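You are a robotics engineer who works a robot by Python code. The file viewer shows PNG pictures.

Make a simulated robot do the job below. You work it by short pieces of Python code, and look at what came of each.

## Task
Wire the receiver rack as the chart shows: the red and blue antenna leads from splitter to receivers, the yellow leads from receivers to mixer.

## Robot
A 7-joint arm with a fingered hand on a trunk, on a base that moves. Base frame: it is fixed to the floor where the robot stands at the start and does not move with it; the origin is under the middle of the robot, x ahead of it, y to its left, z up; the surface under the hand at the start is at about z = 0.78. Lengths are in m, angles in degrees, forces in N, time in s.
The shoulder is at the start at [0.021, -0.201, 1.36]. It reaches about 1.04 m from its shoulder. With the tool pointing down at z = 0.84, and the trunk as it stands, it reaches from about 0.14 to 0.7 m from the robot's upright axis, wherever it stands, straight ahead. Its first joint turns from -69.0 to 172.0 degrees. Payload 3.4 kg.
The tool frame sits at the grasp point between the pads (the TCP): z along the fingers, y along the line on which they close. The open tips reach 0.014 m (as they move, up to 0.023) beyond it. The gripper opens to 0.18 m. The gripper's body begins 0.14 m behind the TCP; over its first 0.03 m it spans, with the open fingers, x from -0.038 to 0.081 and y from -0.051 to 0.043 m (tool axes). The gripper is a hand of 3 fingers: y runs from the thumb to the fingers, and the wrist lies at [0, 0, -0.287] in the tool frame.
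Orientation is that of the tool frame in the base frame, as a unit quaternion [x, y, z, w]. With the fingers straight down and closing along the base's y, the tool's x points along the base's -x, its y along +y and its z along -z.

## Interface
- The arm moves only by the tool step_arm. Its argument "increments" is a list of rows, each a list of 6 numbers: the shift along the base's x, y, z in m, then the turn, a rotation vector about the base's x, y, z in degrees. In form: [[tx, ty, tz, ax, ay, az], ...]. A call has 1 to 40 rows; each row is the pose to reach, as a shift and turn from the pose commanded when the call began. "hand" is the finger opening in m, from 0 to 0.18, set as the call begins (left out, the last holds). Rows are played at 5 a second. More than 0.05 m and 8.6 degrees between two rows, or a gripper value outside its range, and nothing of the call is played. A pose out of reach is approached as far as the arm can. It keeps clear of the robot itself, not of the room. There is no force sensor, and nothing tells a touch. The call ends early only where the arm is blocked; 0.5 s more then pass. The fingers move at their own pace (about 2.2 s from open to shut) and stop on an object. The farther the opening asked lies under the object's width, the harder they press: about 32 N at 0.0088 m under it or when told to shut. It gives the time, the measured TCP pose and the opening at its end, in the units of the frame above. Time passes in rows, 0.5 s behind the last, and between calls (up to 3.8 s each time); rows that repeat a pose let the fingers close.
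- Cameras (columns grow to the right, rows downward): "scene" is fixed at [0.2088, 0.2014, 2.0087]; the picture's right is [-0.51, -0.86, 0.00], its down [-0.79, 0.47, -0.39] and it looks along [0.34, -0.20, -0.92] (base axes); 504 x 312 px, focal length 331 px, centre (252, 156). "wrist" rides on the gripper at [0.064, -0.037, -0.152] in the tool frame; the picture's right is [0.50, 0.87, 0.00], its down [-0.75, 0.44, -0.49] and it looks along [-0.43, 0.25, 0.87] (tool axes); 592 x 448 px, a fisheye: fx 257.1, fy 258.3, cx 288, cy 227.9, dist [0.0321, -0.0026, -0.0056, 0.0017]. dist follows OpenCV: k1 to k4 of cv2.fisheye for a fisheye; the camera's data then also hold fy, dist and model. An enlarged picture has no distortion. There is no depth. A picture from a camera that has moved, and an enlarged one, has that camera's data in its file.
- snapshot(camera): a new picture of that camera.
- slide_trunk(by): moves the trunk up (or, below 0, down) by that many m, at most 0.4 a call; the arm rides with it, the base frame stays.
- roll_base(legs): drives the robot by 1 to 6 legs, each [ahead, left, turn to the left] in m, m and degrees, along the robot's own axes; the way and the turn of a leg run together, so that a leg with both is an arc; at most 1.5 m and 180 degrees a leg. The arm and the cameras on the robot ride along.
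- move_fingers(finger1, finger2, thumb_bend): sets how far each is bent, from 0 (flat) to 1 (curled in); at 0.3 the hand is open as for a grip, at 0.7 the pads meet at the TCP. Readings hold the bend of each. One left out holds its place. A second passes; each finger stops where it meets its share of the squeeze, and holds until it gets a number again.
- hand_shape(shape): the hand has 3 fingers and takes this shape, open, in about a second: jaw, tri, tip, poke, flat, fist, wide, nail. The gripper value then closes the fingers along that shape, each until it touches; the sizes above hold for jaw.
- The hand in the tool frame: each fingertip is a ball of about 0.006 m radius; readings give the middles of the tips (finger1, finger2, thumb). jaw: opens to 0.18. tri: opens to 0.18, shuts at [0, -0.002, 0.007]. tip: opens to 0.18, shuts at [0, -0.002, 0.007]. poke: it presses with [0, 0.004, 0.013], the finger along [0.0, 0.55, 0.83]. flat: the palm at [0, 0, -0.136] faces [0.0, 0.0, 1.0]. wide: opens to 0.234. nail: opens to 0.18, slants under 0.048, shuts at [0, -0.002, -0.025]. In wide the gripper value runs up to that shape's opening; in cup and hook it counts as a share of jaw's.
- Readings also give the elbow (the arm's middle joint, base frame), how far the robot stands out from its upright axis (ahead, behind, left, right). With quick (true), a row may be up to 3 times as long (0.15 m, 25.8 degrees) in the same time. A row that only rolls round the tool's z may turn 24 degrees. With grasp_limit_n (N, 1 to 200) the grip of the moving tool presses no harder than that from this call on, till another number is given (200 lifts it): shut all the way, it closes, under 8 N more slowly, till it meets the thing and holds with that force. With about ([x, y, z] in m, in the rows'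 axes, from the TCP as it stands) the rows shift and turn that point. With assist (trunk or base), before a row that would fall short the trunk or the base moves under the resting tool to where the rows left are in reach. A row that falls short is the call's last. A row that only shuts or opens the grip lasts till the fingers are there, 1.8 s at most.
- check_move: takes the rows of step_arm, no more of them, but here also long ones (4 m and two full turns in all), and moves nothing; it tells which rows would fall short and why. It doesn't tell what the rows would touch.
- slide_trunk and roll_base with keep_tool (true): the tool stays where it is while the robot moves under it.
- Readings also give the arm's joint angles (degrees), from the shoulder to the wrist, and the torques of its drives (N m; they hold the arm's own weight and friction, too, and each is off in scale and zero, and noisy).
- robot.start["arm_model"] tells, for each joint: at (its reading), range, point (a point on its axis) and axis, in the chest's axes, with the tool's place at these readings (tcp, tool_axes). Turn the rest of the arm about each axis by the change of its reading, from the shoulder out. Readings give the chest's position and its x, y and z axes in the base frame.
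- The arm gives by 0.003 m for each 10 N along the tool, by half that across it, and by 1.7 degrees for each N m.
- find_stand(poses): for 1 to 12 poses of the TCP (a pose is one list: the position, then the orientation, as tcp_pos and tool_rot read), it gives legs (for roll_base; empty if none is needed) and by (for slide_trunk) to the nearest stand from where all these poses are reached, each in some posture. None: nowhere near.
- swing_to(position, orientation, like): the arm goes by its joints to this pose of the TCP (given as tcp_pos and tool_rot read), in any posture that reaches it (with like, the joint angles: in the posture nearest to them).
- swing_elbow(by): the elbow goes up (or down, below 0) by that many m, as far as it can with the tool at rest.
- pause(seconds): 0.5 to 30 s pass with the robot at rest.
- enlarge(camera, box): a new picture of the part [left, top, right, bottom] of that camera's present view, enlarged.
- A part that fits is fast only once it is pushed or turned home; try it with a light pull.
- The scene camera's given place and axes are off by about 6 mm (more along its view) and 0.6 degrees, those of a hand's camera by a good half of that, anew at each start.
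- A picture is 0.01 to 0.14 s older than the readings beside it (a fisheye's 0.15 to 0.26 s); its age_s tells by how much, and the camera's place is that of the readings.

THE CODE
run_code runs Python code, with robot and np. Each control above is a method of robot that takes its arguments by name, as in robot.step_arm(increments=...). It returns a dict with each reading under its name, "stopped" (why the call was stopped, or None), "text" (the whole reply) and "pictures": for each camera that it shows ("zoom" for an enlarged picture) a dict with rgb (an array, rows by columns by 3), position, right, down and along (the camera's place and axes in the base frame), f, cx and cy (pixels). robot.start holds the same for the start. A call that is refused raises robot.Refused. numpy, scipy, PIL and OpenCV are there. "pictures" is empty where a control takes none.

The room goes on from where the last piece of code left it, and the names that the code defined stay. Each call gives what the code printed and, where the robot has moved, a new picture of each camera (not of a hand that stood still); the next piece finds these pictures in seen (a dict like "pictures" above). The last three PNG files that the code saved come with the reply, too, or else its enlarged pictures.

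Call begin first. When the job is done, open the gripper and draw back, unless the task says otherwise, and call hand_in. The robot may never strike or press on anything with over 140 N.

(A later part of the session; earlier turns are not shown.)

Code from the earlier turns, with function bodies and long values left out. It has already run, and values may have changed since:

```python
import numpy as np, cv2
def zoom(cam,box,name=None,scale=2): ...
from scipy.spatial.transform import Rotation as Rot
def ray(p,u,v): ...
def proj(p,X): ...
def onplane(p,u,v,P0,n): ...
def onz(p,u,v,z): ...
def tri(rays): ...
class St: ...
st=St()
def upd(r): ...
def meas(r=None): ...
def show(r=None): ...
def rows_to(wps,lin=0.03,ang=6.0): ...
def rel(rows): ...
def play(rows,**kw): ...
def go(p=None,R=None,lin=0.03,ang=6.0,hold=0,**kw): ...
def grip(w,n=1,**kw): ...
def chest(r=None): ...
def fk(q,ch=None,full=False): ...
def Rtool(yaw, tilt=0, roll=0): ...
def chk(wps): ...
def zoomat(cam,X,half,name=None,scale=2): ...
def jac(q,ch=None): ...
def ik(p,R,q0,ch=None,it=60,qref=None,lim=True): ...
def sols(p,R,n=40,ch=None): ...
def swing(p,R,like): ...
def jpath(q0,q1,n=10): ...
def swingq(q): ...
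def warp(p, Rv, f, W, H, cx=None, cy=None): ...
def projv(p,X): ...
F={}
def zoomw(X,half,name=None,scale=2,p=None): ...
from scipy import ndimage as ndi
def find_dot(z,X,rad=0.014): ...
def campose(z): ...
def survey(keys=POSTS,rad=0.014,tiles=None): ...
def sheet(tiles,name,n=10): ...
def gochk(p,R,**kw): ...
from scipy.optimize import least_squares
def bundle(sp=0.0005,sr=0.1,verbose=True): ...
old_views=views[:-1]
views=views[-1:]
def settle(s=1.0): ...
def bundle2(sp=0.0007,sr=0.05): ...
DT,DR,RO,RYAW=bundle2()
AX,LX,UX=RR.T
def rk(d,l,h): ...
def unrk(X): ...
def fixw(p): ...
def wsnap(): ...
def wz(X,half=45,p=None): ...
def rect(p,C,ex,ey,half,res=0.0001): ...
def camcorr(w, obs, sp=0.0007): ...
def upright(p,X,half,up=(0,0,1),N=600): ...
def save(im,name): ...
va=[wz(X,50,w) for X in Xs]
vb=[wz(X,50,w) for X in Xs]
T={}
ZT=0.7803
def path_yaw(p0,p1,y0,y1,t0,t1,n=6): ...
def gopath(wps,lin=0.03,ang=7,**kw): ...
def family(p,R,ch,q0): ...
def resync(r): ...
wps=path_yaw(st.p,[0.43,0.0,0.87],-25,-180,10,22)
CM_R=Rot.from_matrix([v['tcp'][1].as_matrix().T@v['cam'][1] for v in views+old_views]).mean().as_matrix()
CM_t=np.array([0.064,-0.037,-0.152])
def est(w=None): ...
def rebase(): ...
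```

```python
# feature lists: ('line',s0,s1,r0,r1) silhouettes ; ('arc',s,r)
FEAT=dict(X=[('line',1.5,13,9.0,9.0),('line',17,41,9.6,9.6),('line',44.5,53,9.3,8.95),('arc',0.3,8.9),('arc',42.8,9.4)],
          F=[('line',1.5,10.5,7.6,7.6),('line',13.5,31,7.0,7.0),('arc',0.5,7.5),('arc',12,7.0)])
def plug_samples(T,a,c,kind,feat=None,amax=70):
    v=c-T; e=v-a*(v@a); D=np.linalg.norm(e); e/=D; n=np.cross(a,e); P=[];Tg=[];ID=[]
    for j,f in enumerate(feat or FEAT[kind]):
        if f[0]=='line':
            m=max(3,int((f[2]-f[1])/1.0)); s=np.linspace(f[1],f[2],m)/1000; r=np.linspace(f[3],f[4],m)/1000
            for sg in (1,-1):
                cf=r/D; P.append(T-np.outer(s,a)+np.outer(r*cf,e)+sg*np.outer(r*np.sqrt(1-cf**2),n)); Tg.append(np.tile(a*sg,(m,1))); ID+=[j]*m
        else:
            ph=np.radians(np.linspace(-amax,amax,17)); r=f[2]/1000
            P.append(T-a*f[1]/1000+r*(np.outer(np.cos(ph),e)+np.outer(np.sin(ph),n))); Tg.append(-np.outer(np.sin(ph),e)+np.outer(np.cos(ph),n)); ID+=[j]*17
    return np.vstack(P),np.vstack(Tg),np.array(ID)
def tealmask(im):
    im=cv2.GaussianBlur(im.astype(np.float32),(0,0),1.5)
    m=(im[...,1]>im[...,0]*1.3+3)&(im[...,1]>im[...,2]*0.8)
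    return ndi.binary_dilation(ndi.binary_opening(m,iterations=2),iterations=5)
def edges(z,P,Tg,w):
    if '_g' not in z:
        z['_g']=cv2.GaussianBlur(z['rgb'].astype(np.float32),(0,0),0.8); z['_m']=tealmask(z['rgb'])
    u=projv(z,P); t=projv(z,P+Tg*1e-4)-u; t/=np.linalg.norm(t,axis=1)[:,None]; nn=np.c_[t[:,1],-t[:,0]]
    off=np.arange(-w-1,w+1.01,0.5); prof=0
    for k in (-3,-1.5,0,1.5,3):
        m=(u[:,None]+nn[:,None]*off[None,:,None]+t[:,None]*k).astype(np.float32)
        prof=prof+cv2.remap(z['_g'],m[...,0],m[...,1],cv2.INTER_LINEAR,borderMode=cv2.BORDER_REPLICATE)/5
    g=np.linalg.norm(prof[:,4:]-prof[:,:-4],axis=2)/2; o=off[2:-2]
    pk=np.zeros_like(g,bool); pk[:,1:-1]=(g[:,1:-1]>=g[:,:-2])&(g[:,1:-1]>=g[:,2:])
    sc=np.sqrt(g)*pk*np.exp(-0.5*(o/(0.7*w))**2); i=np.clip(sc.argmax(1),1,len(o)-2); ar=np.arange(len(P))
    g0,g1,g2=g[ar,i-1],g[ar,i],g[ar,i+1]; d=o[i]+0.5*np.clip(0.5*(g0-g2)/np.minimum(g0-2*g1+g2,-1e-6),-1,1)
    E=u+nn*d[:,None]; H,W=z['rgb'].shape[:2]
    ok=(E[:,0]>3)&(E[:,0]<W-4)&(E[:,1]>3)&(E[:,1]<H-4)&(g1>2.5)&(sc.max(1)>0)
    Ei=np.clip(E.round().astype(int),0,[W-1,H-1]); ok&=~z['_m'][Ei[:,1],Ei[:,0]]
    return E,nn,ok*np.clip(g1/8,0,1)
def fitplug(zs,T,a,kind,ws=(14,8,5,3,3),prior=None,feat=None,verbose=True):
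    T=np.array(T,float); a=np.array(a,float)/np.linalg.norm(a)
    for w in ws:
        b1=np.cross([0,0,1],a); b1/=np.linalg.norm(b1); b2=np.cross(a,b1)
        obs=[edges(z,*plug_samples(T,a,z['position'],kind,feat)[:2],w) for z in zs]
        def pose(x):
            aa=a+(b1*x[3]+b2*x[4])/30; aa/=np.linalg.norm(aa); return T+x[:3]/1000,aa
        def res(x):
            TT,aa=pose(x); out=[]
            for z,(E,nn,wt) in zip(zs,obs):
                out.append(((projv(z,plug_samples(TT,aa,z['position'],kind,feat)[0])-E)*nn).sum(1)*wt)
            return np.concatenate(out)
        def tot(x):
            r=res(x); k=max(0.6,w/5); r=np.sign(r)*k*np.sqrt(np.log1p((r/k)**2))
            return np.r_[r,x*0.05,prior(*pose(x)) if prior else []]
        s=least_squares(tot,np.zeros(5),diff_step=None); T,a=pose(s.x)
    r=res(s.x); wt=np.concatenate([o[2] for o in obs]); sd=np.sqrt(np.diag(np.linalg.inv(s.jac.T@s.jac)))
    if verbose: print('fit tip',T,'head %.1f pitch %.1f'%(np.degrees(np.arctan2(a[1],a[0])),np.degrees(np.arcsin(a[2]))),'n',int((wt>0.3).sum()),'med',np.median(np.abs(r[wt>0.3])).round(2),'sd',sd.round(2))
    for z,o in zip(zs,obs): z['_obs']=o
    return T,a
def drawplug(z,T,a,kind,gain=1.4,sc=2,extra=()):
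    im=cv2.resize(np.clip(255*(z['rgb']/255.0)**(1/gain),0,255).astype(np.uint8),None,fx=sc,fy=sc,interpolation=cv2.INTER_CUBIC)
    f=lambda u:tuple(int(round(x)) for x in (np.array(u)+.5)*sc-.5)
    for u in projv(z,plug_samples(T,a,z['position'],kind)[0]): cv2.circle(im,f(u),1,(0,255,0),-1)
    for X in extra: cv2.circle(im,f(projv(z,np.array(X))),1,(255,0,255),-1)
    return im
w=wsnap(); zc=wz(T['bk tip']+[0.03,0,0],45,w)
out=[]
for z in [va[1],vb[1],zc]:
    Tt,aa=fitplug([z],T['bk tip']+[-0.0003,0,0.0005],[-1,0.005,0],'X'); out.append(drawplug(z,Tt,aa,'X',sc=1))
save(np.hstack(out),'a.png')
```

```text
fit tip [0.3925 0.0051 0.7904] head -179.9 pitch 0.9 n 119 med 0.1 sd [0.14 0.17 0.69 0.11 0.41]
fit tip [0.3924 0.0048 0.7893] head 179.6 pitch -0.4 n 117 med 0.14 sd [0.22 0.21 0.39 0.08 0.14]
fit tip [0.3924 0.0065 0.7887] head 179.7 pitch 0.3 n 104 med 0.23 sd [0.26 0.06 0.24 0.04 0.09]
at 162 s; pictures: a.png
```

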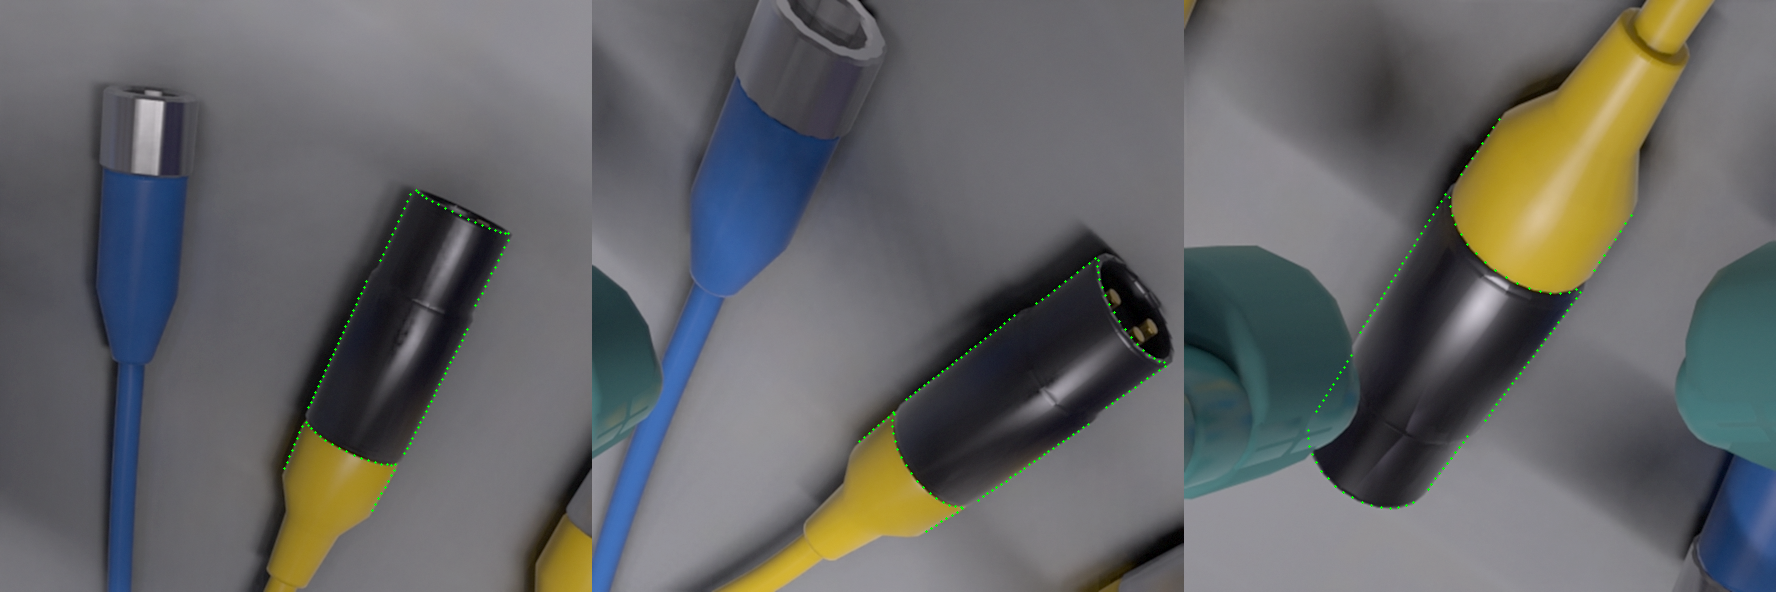

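```python
def fing(**kw):
    r=upd(robot.move_fingers(**{k:float(v) for k,v in kw.items()})); print('bend',r['bend'],'gap',r['finger_gap'],'tips',(np.array(r['fingertips'])*1000).round(1).tolist()); return r
fing(finger1=0.69,finger2=0.69,thumb_bend=0.58); settle(0.5); print(st.r['fingertips'])
fing(finger1=0.67,finger2=0.67,thumb_bend=0.58); settle(0.5); print(st.r['fingertips'])
def tips_w(r=None,pose=None):
    r=r or st.r; p,R=pose or meas(r); return p+R.apply(np.array(r['fingertips']))
def circ(z,X,r):
    v=z['position']-X; v/=np.linalg.norm(v); e1=np.cross(v,[0,0,1]); e1/=np.linalg.norm(e1); e2=np.cross(v,e1)
    return [X+r*(np.cos(t)*e1+np.sin(t)*e2) for t in np.linspace(0,2*np.pi,40)]
def campose_tool(w):
    # tool pose consistent with this (fixed) picture
    c,R=campose(w); Rn=R@DR.T; Rt=Rot.from_matrix(Rn@CM_R.T); return c-Rn@DT-Rt.apply(CM_t),Rt
w=wsnap(); z=wz(st.p,60,w)
save(drawplug(z,Tt,aa,'X',extra=sum([circ(z,X,0.006) for X in tips_w(pose=campose_tool(w))],[])),'a.png')
```

```text
bend [0.69, 0.69, 0.57] gap 0.0252 tips [[7.0, 4.4, 8.8], [-8.2, 4.7, 8.0], [-0.2, -35.3, 7.7]]
[[0.007, 0.0044, 0.0088], [-0.0082, 0.0047, 0.008], [-0.0002, -0.0353, 0.0077]]
bend [0.67, 0.67, 0.57] gap 0.028 tips [[11.2, 5.6, 7.4], [-12.2, 7.3, 7.9], [-0.2, -35.3, 7.7]]
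[[0.0112, 0.0056, 0.0074], [-0.0122, 0.0073, 0.0079], [-0.0002, -0.0353, 0.0077]]
at 164 s; pictures: scene, wrist, a.png
```

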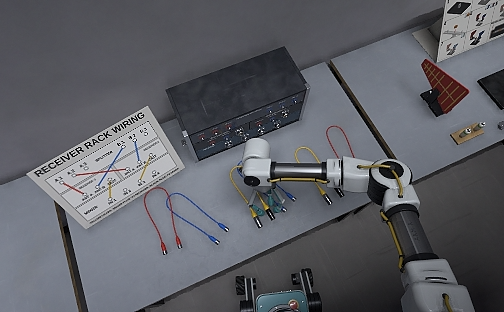

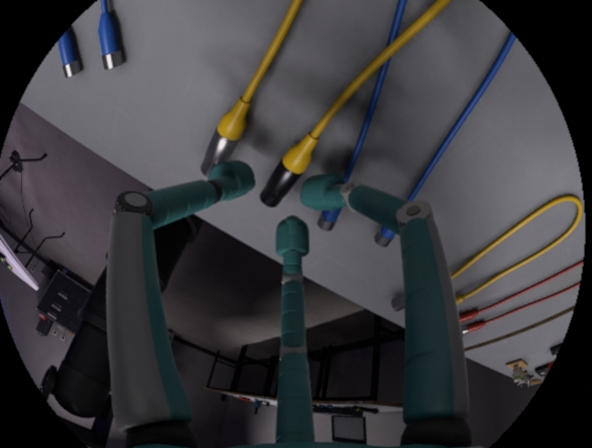

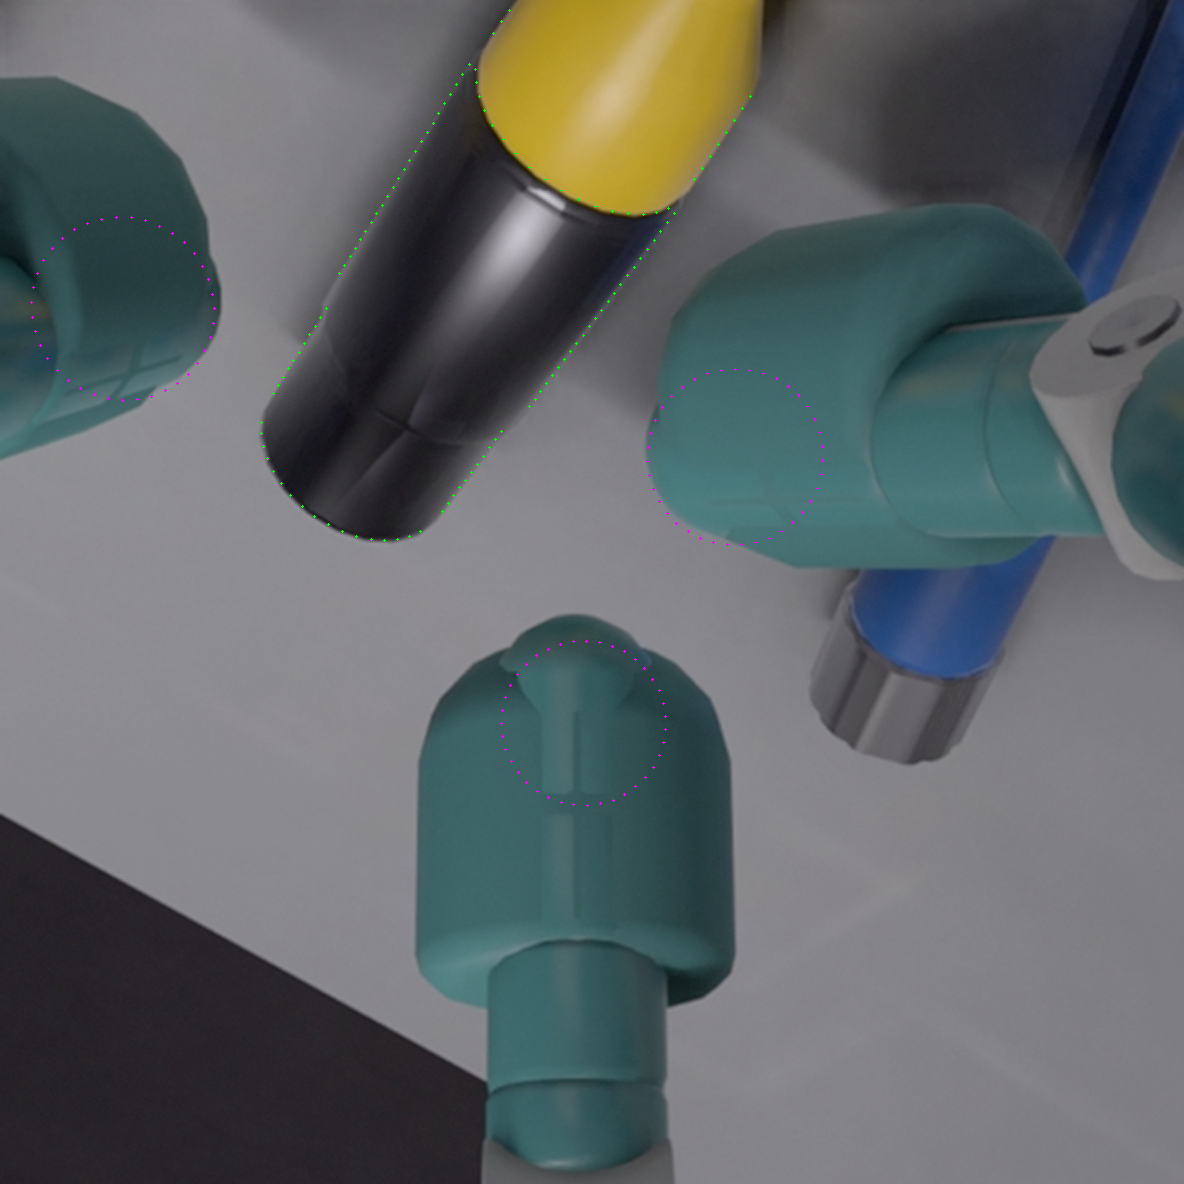

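```python
def axis(head,pitch=0):
    h,p=np.radians([head,pitch]); return np.array([np.cos(h)*np.cos(p),np.sin(h)*np.cos(p),np.sin(p)])
def heading(a): return np.degrees(np.arctan2(a[1],a[0]))
def grasp_pose(Tp,a,s,rad,tilt,phi,yf,dz=0,gap=0.0):
    a=np.array([a[0],a[1],0]); a/=np.linalg.norm(a)
    R=Rot.from_rotvec(a*np.radians(phi))*Rtool(heading(a),tilt)
    C=np.array(Tp)-a*s
    return C-R.apply([0,yf-rad-0.006-gap,0.0075])+[0,0,dz],R
def goto(p,R,tol=0.0012,**kw):
    # move, settle, and keep tracking offset up to date
    r=go(p,R,**kw); settle(0.8); e=est()[0]-st.p; return e
def fingerpatch(z0,z1,X,half=50):
    u=proj(z0,X) if len(X)==3 else X
    g=lambda z:cv2.getRectSubPix(cv2.GaussianBlur(z['rgb'][...,1].astype(np.float32)-z['rgb'][...,0],(0,0),1),(2*half,2*half),(float(u[0]),float(u[1])))
    M=np.eye(2,3,dtype=np.float32)
    try: cc,M=cv2.findTransformECC(g(z0),g(z1),M,cv2.MOTION_TRANSLATION)
    except Exception: return np.array([np.nan,np.nan])
    return M[:,2]
Tb=np.array([0.3924,0.0062,ZT+0.0096]); ab=axis(179.7)
BOX=[232,144,352,264]
pg,Rg=grasp_pose(Tb,ab,0.040,0.0096,22,5.5,0.0066,gap=0.003)
e=goto(pg+[0,0,0.025],Rg); print(e*1000); rebase()
goto(pg+[0,0,0.010],Rg,lin=0.01)
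z0=fixw(zoom('wrist',BOX)); U=[proj(z0,X) for X in tips_w(pose=campose_tool(z0))]
for dz in [0.007,0.005,0.003,0.0015,0.0]:
    e=goto(pg+[0,0,dz],Rg); z=fixw(zoom('wrist',BOX))
    print(dz,(e*1000).round(1),'tipz',((tips_w(pose=est())[:,2]-ZT)*1000).round(1),[fingerpatch(z0,z,u,70).round(1) for u in U],st.r['joint torques'])
    if e[2]>0.002: break
Tt,aa=fitplug([z],Tb,ab,'X')
save(drawplug(z,Tt,aa,'X',extra=sum([circ(z,X,0.006) for X in tips_w(pose=campose_tool(z))],[])),'a.png')
```

```text
[2.2092 1.0421 0.3434]
0.007 [-0.  -0.1  1.6] tipz [15.8 24.2 15.9] [array([0.3, 0.3], dtype=float32), array([0.4, 0.2], dtype=float32), array([-0.2,  0.2], dtype=float32)] [20.74, -1.92, 7.11, 3.07, -0.63, -0.24, 0.08]
0.005 [-0.8  1.7  0.3] tipz [12.5 20.9 12.6] [array([1. , 0.8], dtype=float32), array([0.7, 0.3], dtype=float32), array([-0.4,  0.4], dtype=float32)] [20.37, -1.96, 6.92, 2.99, -0.63, -0.19, 0.1]
0.003 [-0.2  0.2  1.4] tipz [11.6 20.  11.7] [array([0.7, 0.6], dtype=float32), array([1.1, 0.6], dtype=float32), array([-0.4,  0.4], dtype=float32)] [20.79, -2.42, 6.67, 3.34, -0.65, -0.23, 0.08]
0.0015 [-1.2  0.7  0.6] tipz [ 9.3 17.7  9.5] [array([1.2, 0.9], dtype=float32), array([1.6, 1.1], dtype=float32), array([-0.6,  0.4], dtype=float32)] [20.6, -2.26, 6.7, 2.96, -0.67, -0.18, 0.07]
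0.0 [-0.5  1.4 -0.4] tipz [ 6.7 15.2  7.3] [array([9.5, 3. ], dtype=float32), array([2.7, 2.2], dtype=float32), array([-7.6, -3. ], dtype=float32)] [20.67, -2.27, 6.7, 3.11, -0.63, -0.27, 0.07]
fit tip [0.3932 0.0051 0.7891] head 179.9 pitch 0.1 n 107 med 0.3 sd [0.36 0.08 0.25 0.05 0.09]
at 175 s; pictures: scene, wrist, a.png
```

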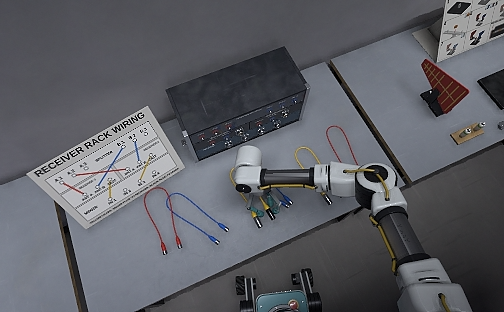

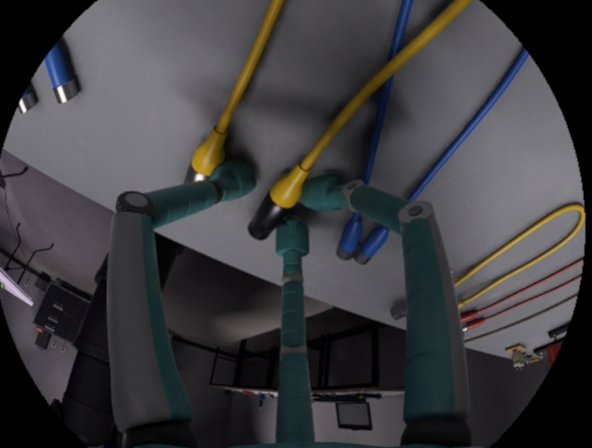

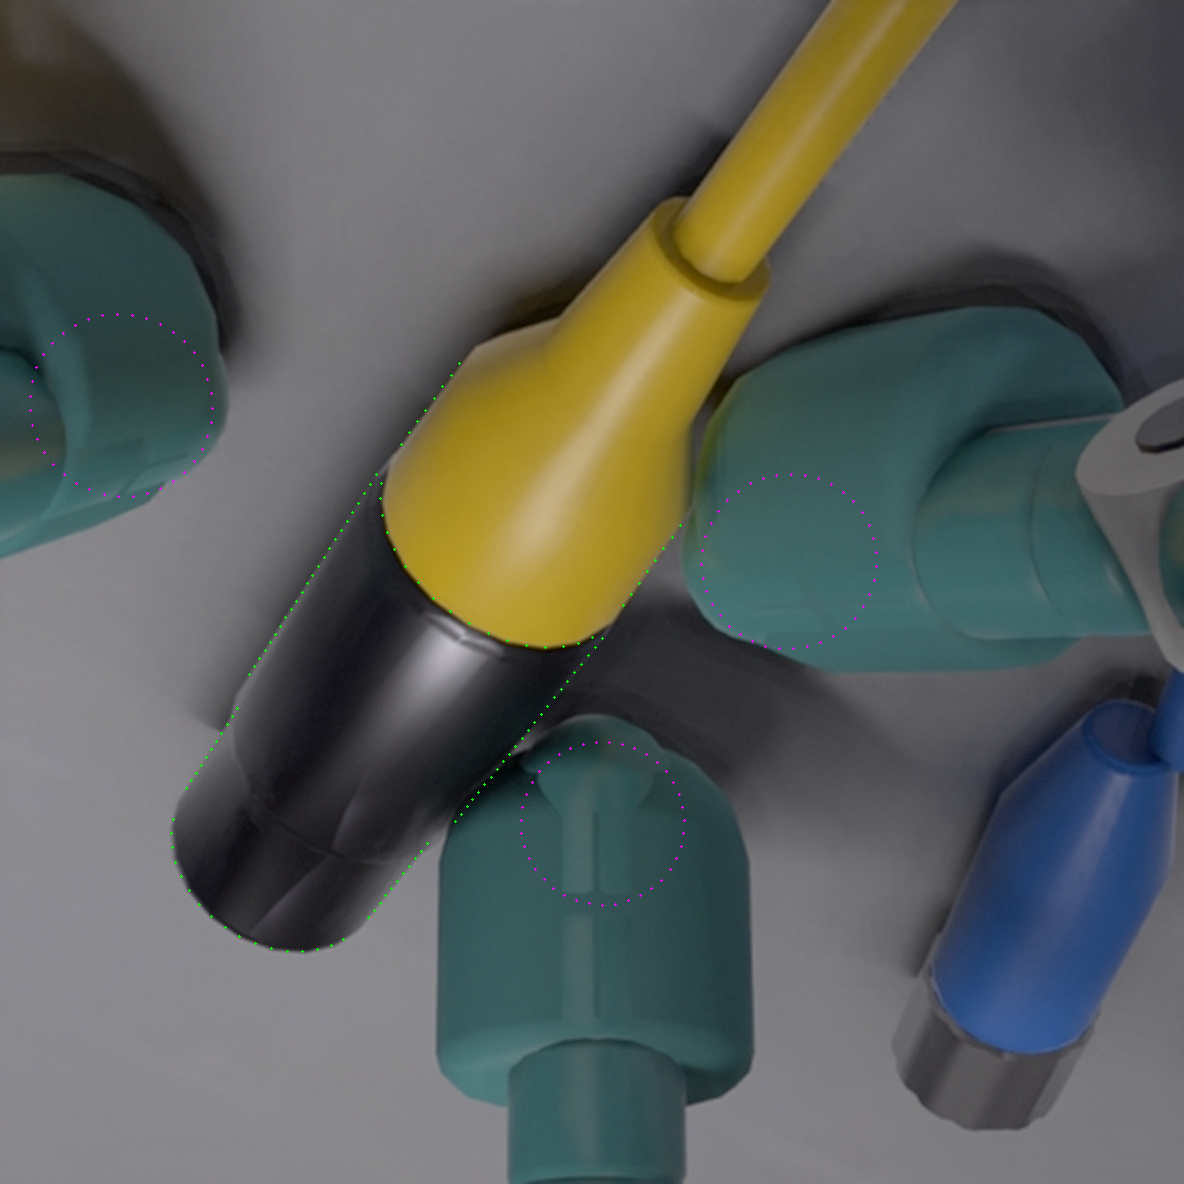

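```python
go(pg+[0,0,0.0015],Rg); settle(1.0)
zoom('wrist',[290,130,430,280],'a.png')
zoom('scene',[220,150,320,235],'b.png',3); print(st.r['fingertips'])
```

```text
[[0.0119, 0.0072, 0.0075], [-0.0122, 0.0073, 0.0079], [-0.0001, -0.0346, 0.0073]]
at 177 s; pictures: scene, wrist, a.png, b.png
```

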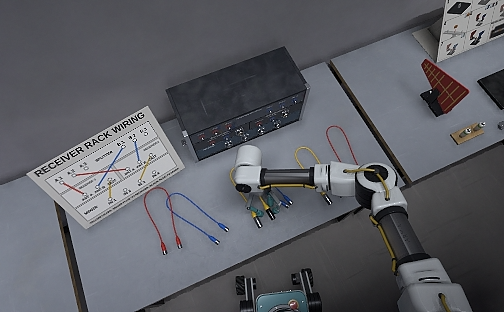

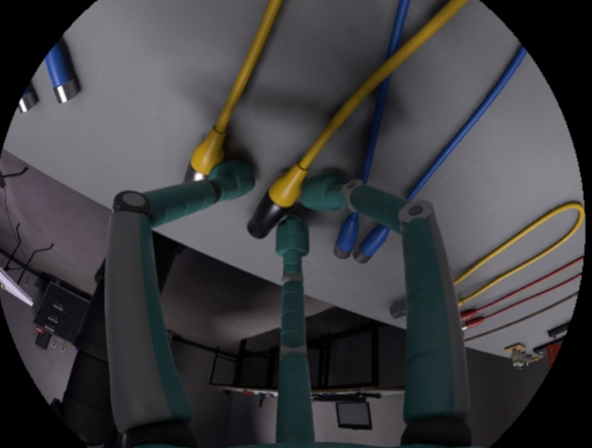

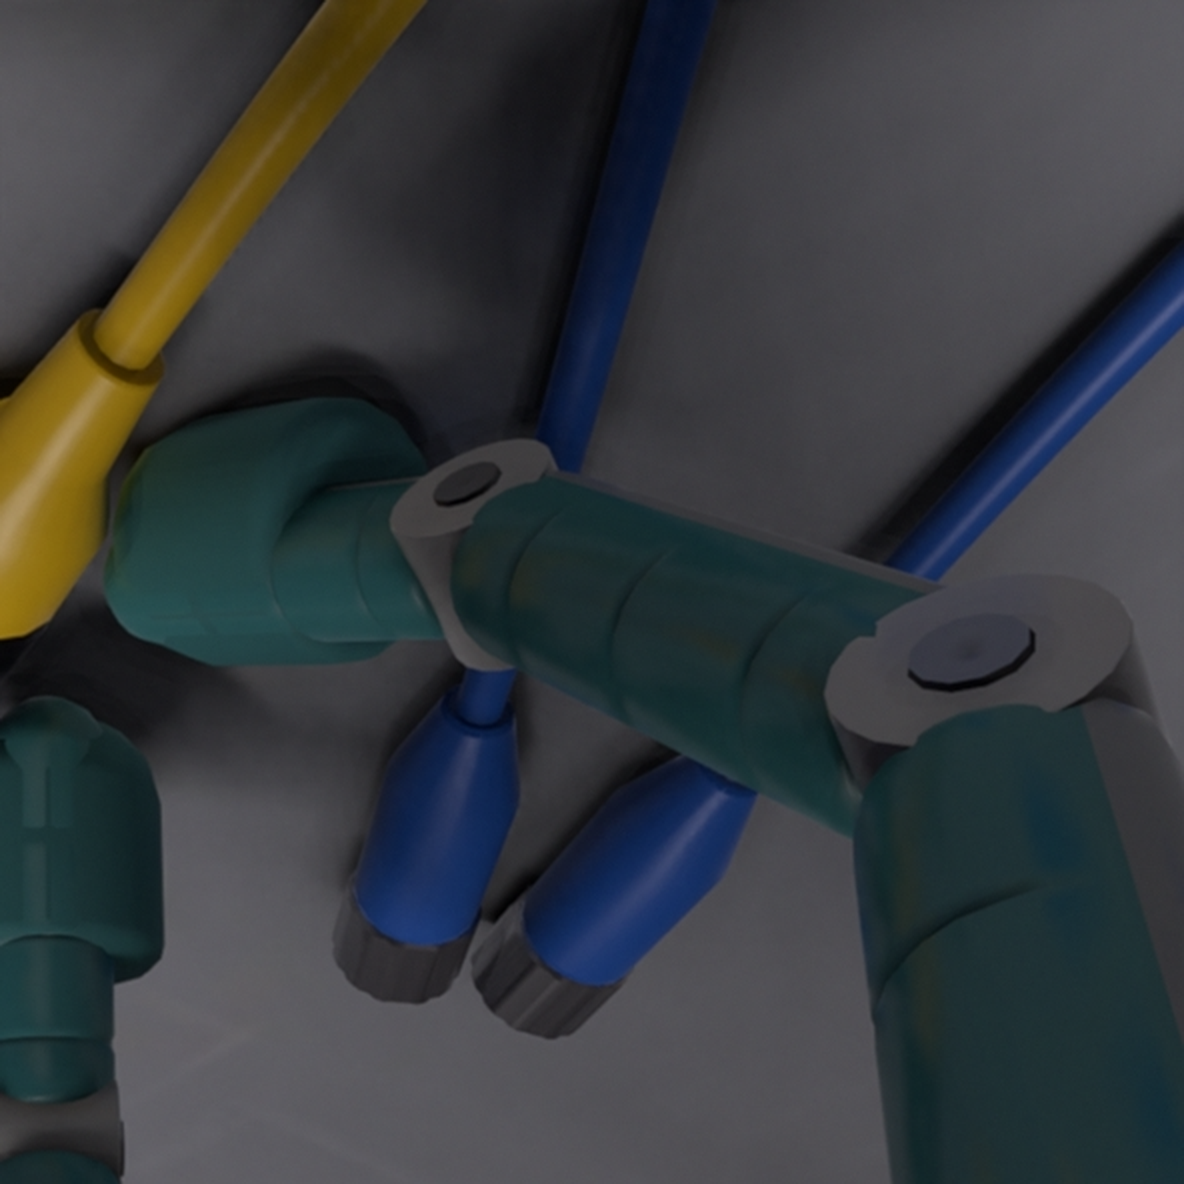

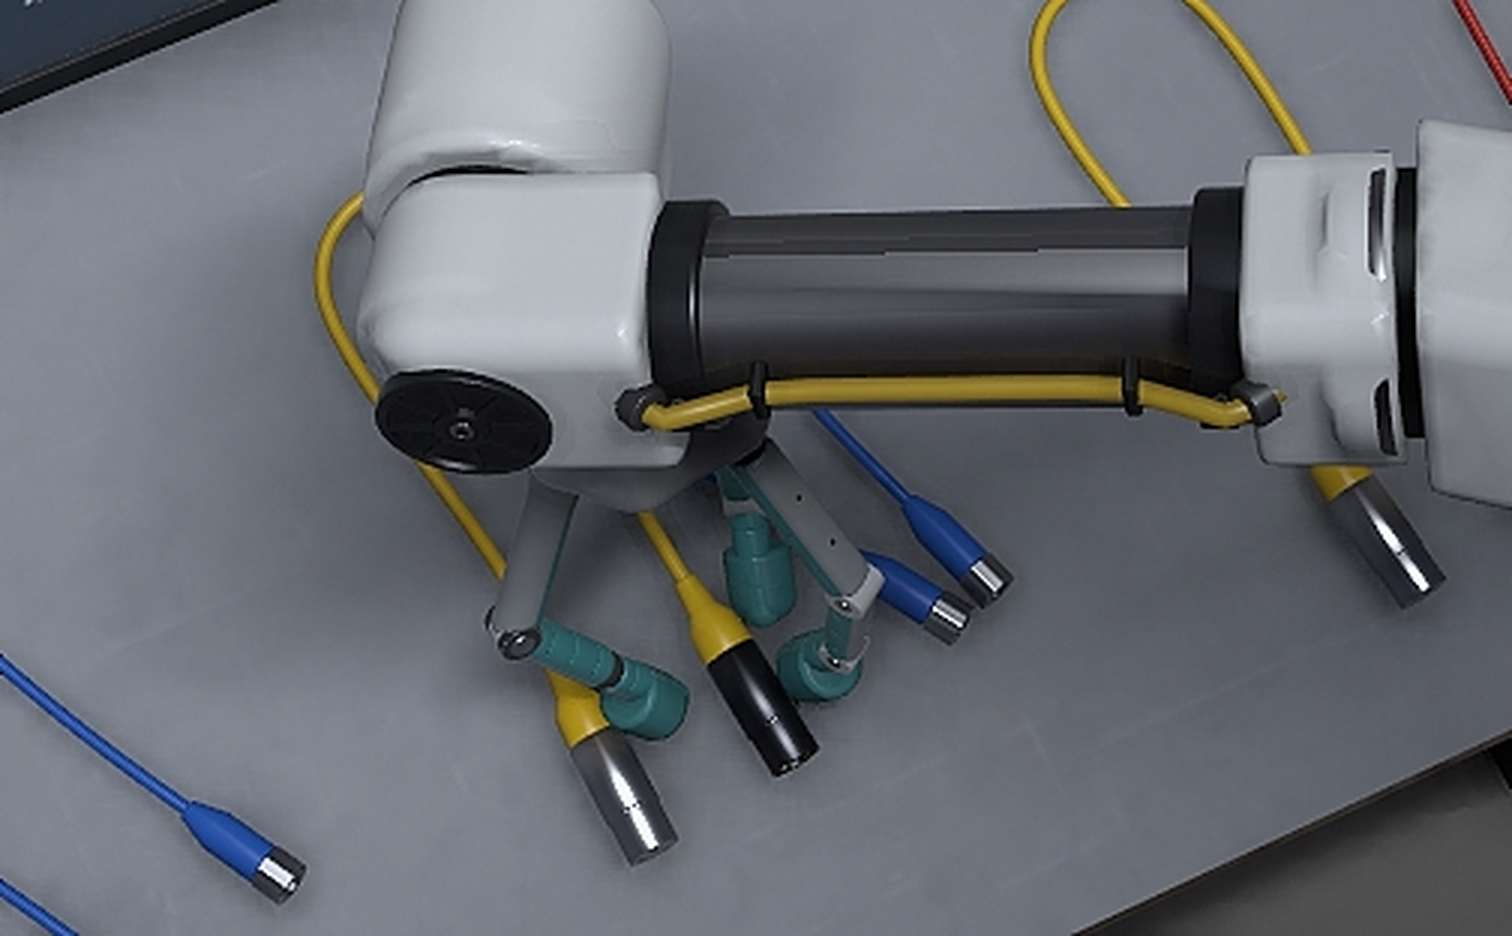

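```python
go(pg+[0,0,0.0012]-Rg.apply([0,0.002,0]),Rg); 
fing(thumb_bend=0.61)
fing(thumb_bend=0.72); settle(0.8); print(st.r['fingertips'],st.r['bend'])
z=fixw(zoom('wrist',BOX)); Tt,aa=fitplug([z],Tt,aa,'X',ws=(20,14,8,5,3,3))
save(drawplug(z,Tt,aa,'X',extra=sum([circ(z,X,0.006) for X in tips_w(pose=campose_tool(z))],[])),'a.png')
```

```text
bend [0.67, 0.67, 0.61] gap 0.02 tips [[11.9, 7.2, 7.5], [-12.2, 7.3, 7.9], [0.0, -26.5, 7.8]]
bend [0.67, 0.67, 0.67] gap 0.0121 tips [[11.6, 5.4, 7.1], [-12.5, 5.7, 6.9], [-0.4, -20.1, 11.1]]
[[0.012, 0.0043, 0.0059], [-0.0114, 0.0049, 0.007], [-0.0004, -0.0201, 0.0111]] [0.67, 0.67, 0.67]
fit tip [0.3938 0.0016 0.7885] head -177.4 pitch 0.1 n 65 med 0.23 sd [0.47 0.11 0.33 0.06 0.11]
at 181 s; pictures: scene, wrist, a.png
```

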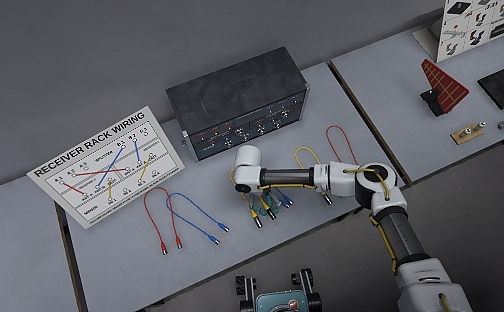

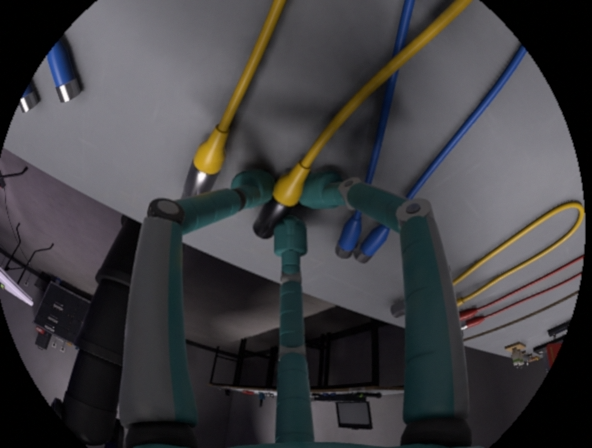

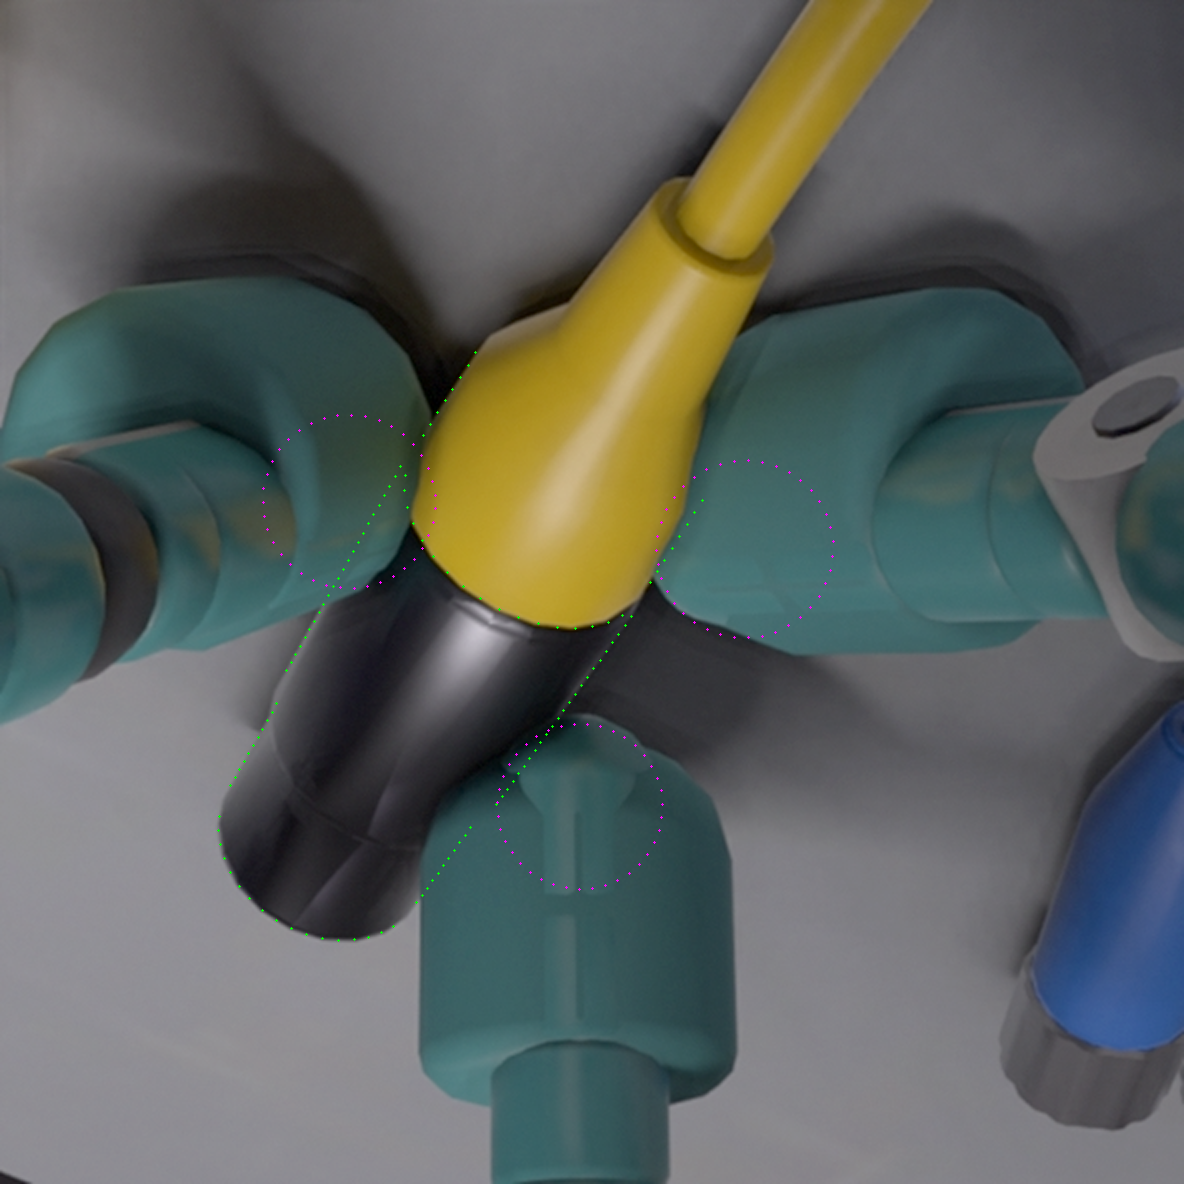

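```python
H=St()
def set_hand(z,Tt,aa,kind):
    c,R=campose(z); H.T=R.T@(Tt-c); H.a=R.T@aa; H.kind=kind
    p,Rt=campose_tool(z); H.Tt=Rt.inv().apply(Tt-p); H.at=Rt.inv().apply(aa)
def held(z):
    c,R=campose(z); return c+R@H.T,R@H.a
BOX=[236,160,336,260]
def refit(name=None,ws=(14,8,5,3,3),extra=(),box=None):
    z=fixw(zoom('wrist',box or BOX)); T0,a0=held(z); Tt,aa=fitplug([z],T0,a0,H.kind,ws=ws)
    o=H.Tt.copy(); oa=H.at.copy(); set_hand(z,Tt,aa,H.kind)
    print('  in tool: tip',(H.Tt*1000).round(1),'axis',H.at.round(3),'moved',((H.Tt-o)*1000).round(1),'turned %.1f'%np.degrees(np.arccos(min(1,H.at@oa))))
    if name: save(drawplug(z,Tt,aa,H.kind,extra=extra),name)
    return z,Tt,aa
set_hand(z,Tt,aa,'X')
go(st.p+[0,0,0.04],lin=0.008); settle(); print(st.r['fingertips'])
z,Tt,aa=refit('a.png')
```

```text
[[0.0123, 0.0028, 0.0069], [-0.0112, 0.004, 0.0074], [0.0003, -0.0211, 0.0116]]
fit tip [0.3911 0.0018 0.8248] head -176.5 pitch 0.7 n 69 med 0.2 sd [0.35 0.08 0.25 0.05 0.08]
  in tool: tip [-34.7  -6.6  27. ] axis [-0.927  0.072  0.368] moved [-0.5 -0.2  1.4] turned 1.1
at 184 s; pictures: scene, wrist, a.png
```

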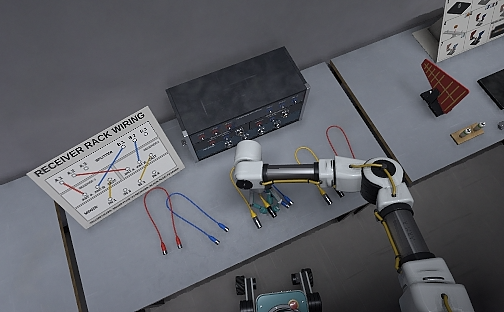

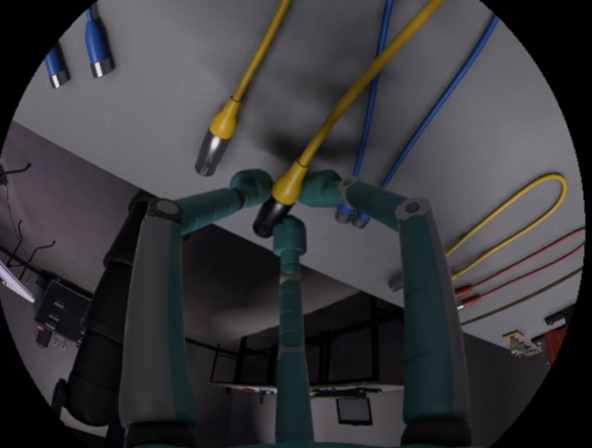

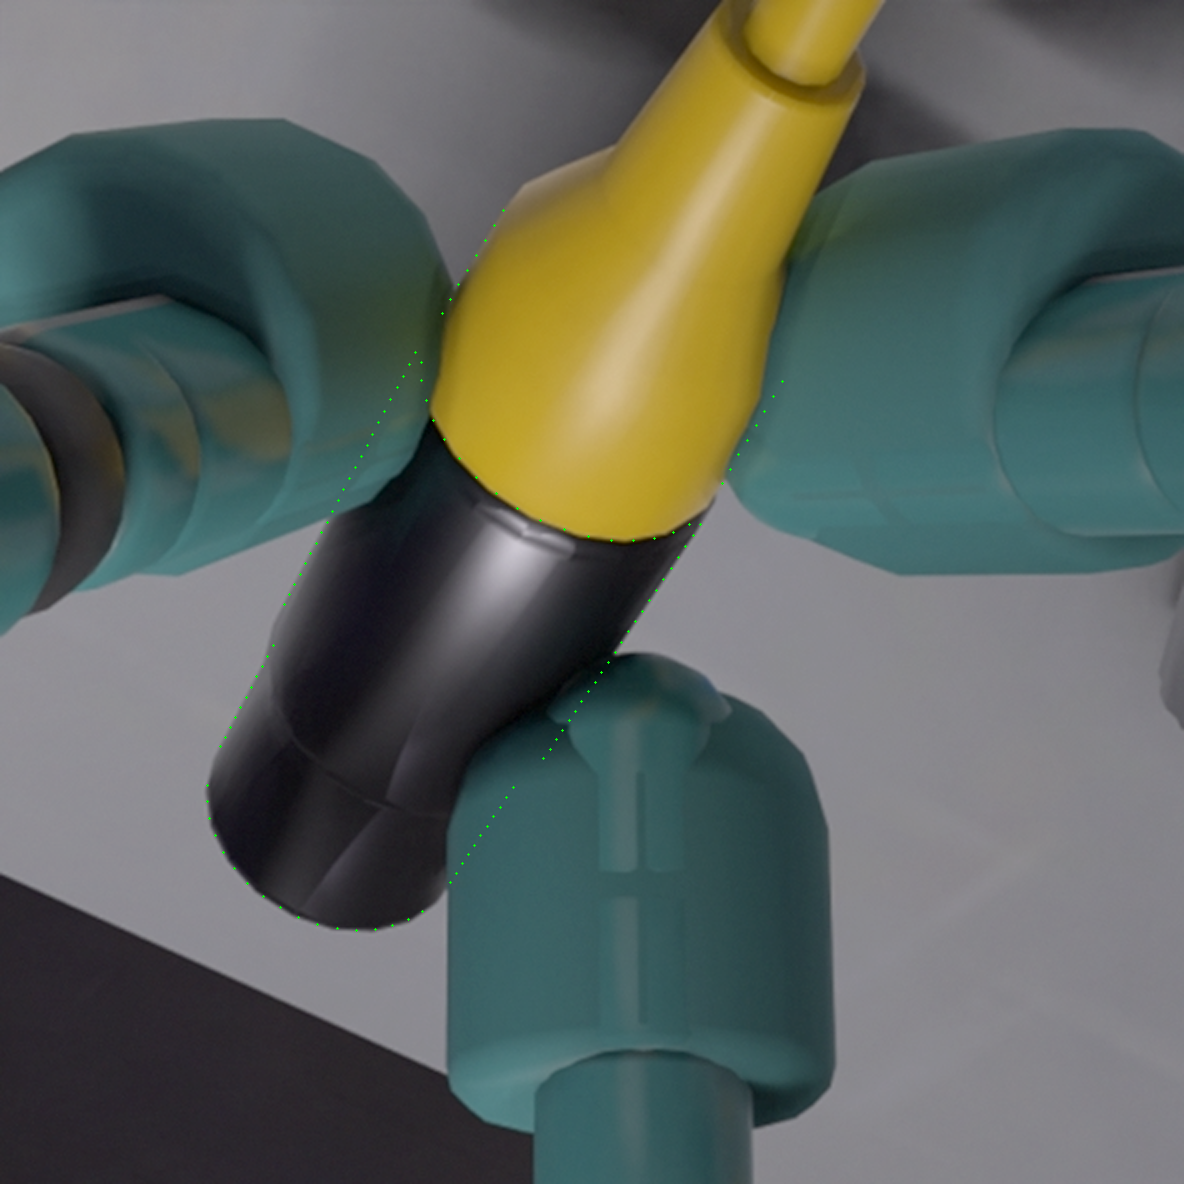

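```python
def Rg_(head,tilt,phi): return Rot.from_rotvec(axis(head)*np.radians(phi))*Rtool(head,tilt)
wps=[([0.44,-0.02,0.87],Rg_(-165,22,5.5)),([0.47,-0.06,0.88],Rg_(-130,22,5.5)),([0.53,-0.10,0.88],Rg_(-90,22,5.5))]
gopath(wps,lin=0.015,ang=5); settle(); show()
z,Tt,aa=refit()
def scenez(box=[130,90,400,260],name='a.png'): return zoom('scene',box,name,3)
scenez();
```

```text
t 189.0 pos [ 0.5304 -0.0979  0.8782] dp [ 0.4  2.1 -1.8] drot [ 0.13 -0.11  0.02] gap 0.0123 stop None 
  q [81.9, 12.7, -113.4, 98.0, 63.4, -84.7, 69.4] tau [21.18, -1.38, 7.29, 1.18, -0.98, -0.24, 0.06]
fit tip [ 0.5246 -0.1412  0.8655] head -87.1 pitch 1.0 n 70 med 0.26 sd [0.08 0.33 0.23 0.05 0.08]
  in tool: tip [-35.   -7.4  26.8] axis [-0.931  0.054  0.36 ] moved [-0.2 -0.8 -0.2] turned 1.1
at 189 s; pictures: scene, wrist, a.png
```

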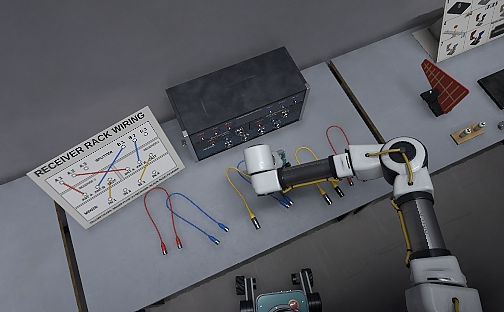

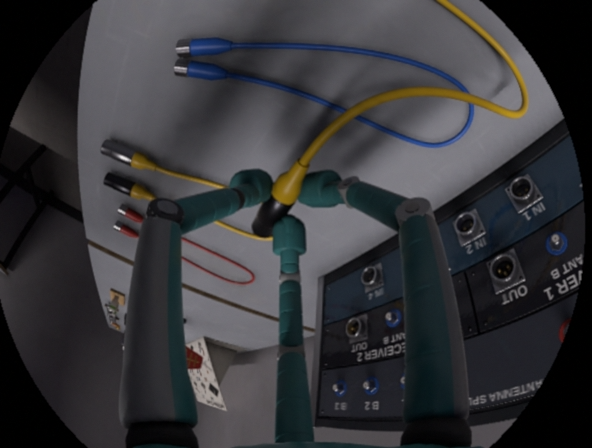

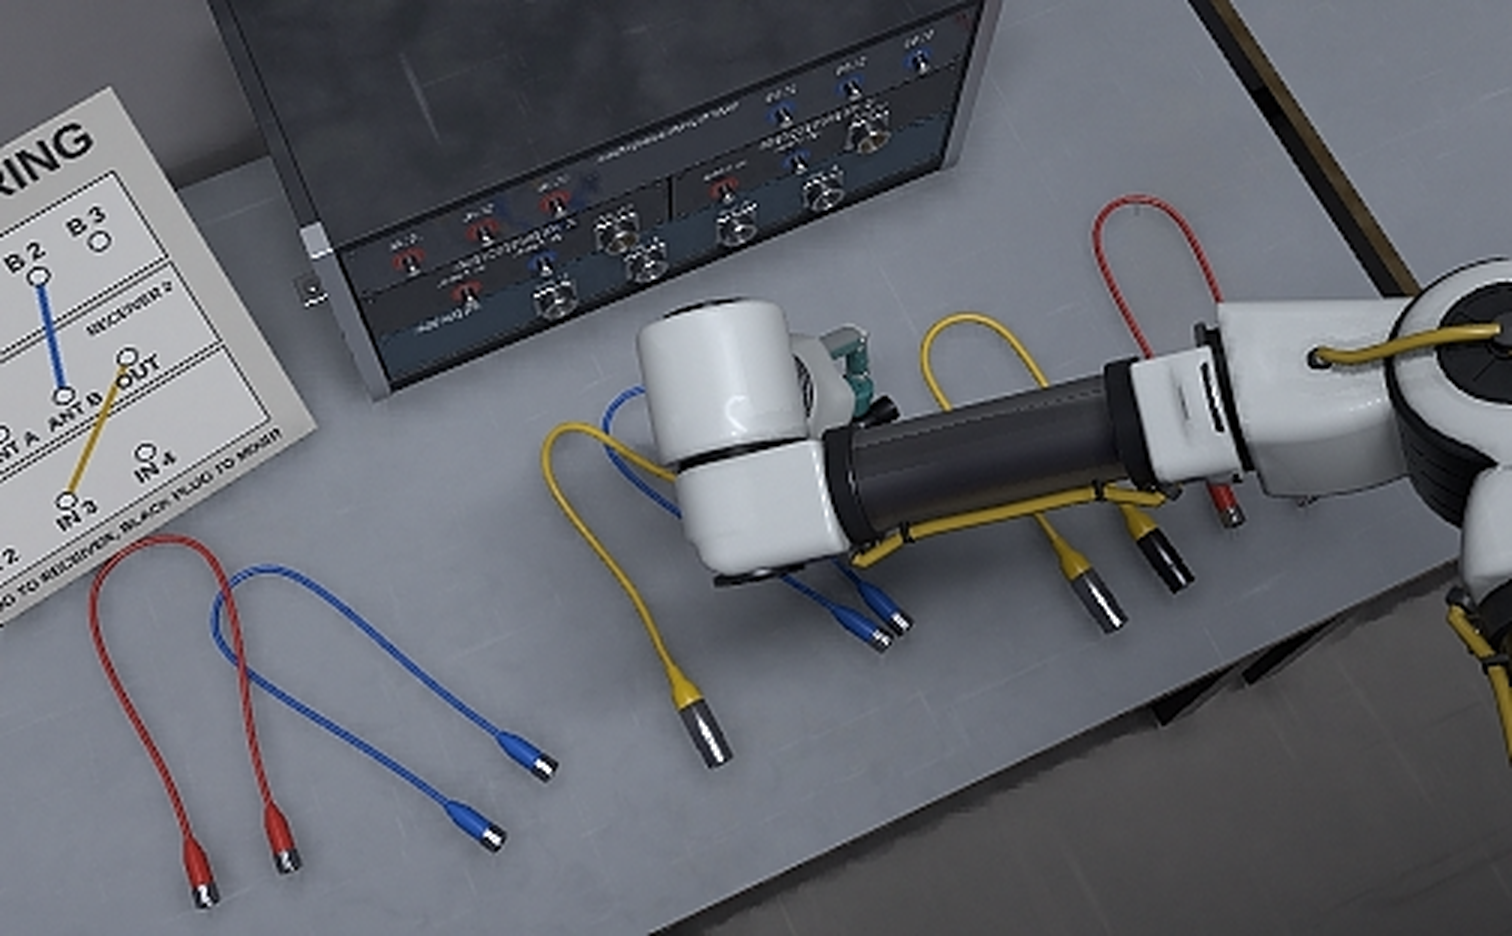

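```python
def align(R0,at,target):
    v=R0.apply(at); ax=np.cross(v,target); s=np.linalg.norm(ax)
    return Rot.from_rotvec(ax/max(s,1e-12)*np.arctan2(s,v@target))*R0
def pose_for(sock,d,R0,off=(0,0)):
    R=align(R0,H.at,AX); return F[sock]+AX*d+LX*off[0]+UX*off[1]-R.apply(H.Tt),R
p1,R1=pose_for('IN1',-0.025,Rg_(RYAW,22,5.5))
wps=[([0.59,-0.07,0.87],Rg_(-50,22,5.5)),(p1+[-0.02,0,0.015],R1),(p1,R1)]
gopath(wps,lin=0.015,ang=5); settle(); show()
def ring(sock,r,d=0,n=48): return [F[sock]+AX*d+r*(np.cos(t)*LX+np.sin(t)*UX) for t in np.linspace(0,2*np.pi,n,endpoint=False)]
z,Tt,aa=refit('b.png',extra=ring('IN1',0.0106)+ring('IN1',0.0128),box=[226,180,326,280]); print((unrk(Tt)-unrk(F['IN1']))*1000)
scenez();
```

```text
t 194.3 pos [0.6527 0.0246 0.8371] dp [-1.625   2.395  -0.8126] drot [ 0.08 -0.09 -0.22] gap 0.0123 stop None 
  q [83.1, 4.2, -122.4, 83.7, 60.9, -46.3, -5.6] tau [22.25, -1.02, 6.92, -0.77, -0.9, 0.08, 0.04]
fit tip [0.6945 0.0096 0.824 ] head -6.8 pitch -0.2 n 64 med 0.33 sd [0.47 0.05 0.34 0.08 0.11]
  in tool: tip [-34.8  -7.5  27. ] axis [-0.929  0.053  0.365] moved [ 0.2 -0.2  0.2] turned 0.3
[-25.5166   0.4015  -0.6351]
at 194 s; pictures: scene, wrist, b.png, a.png
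```

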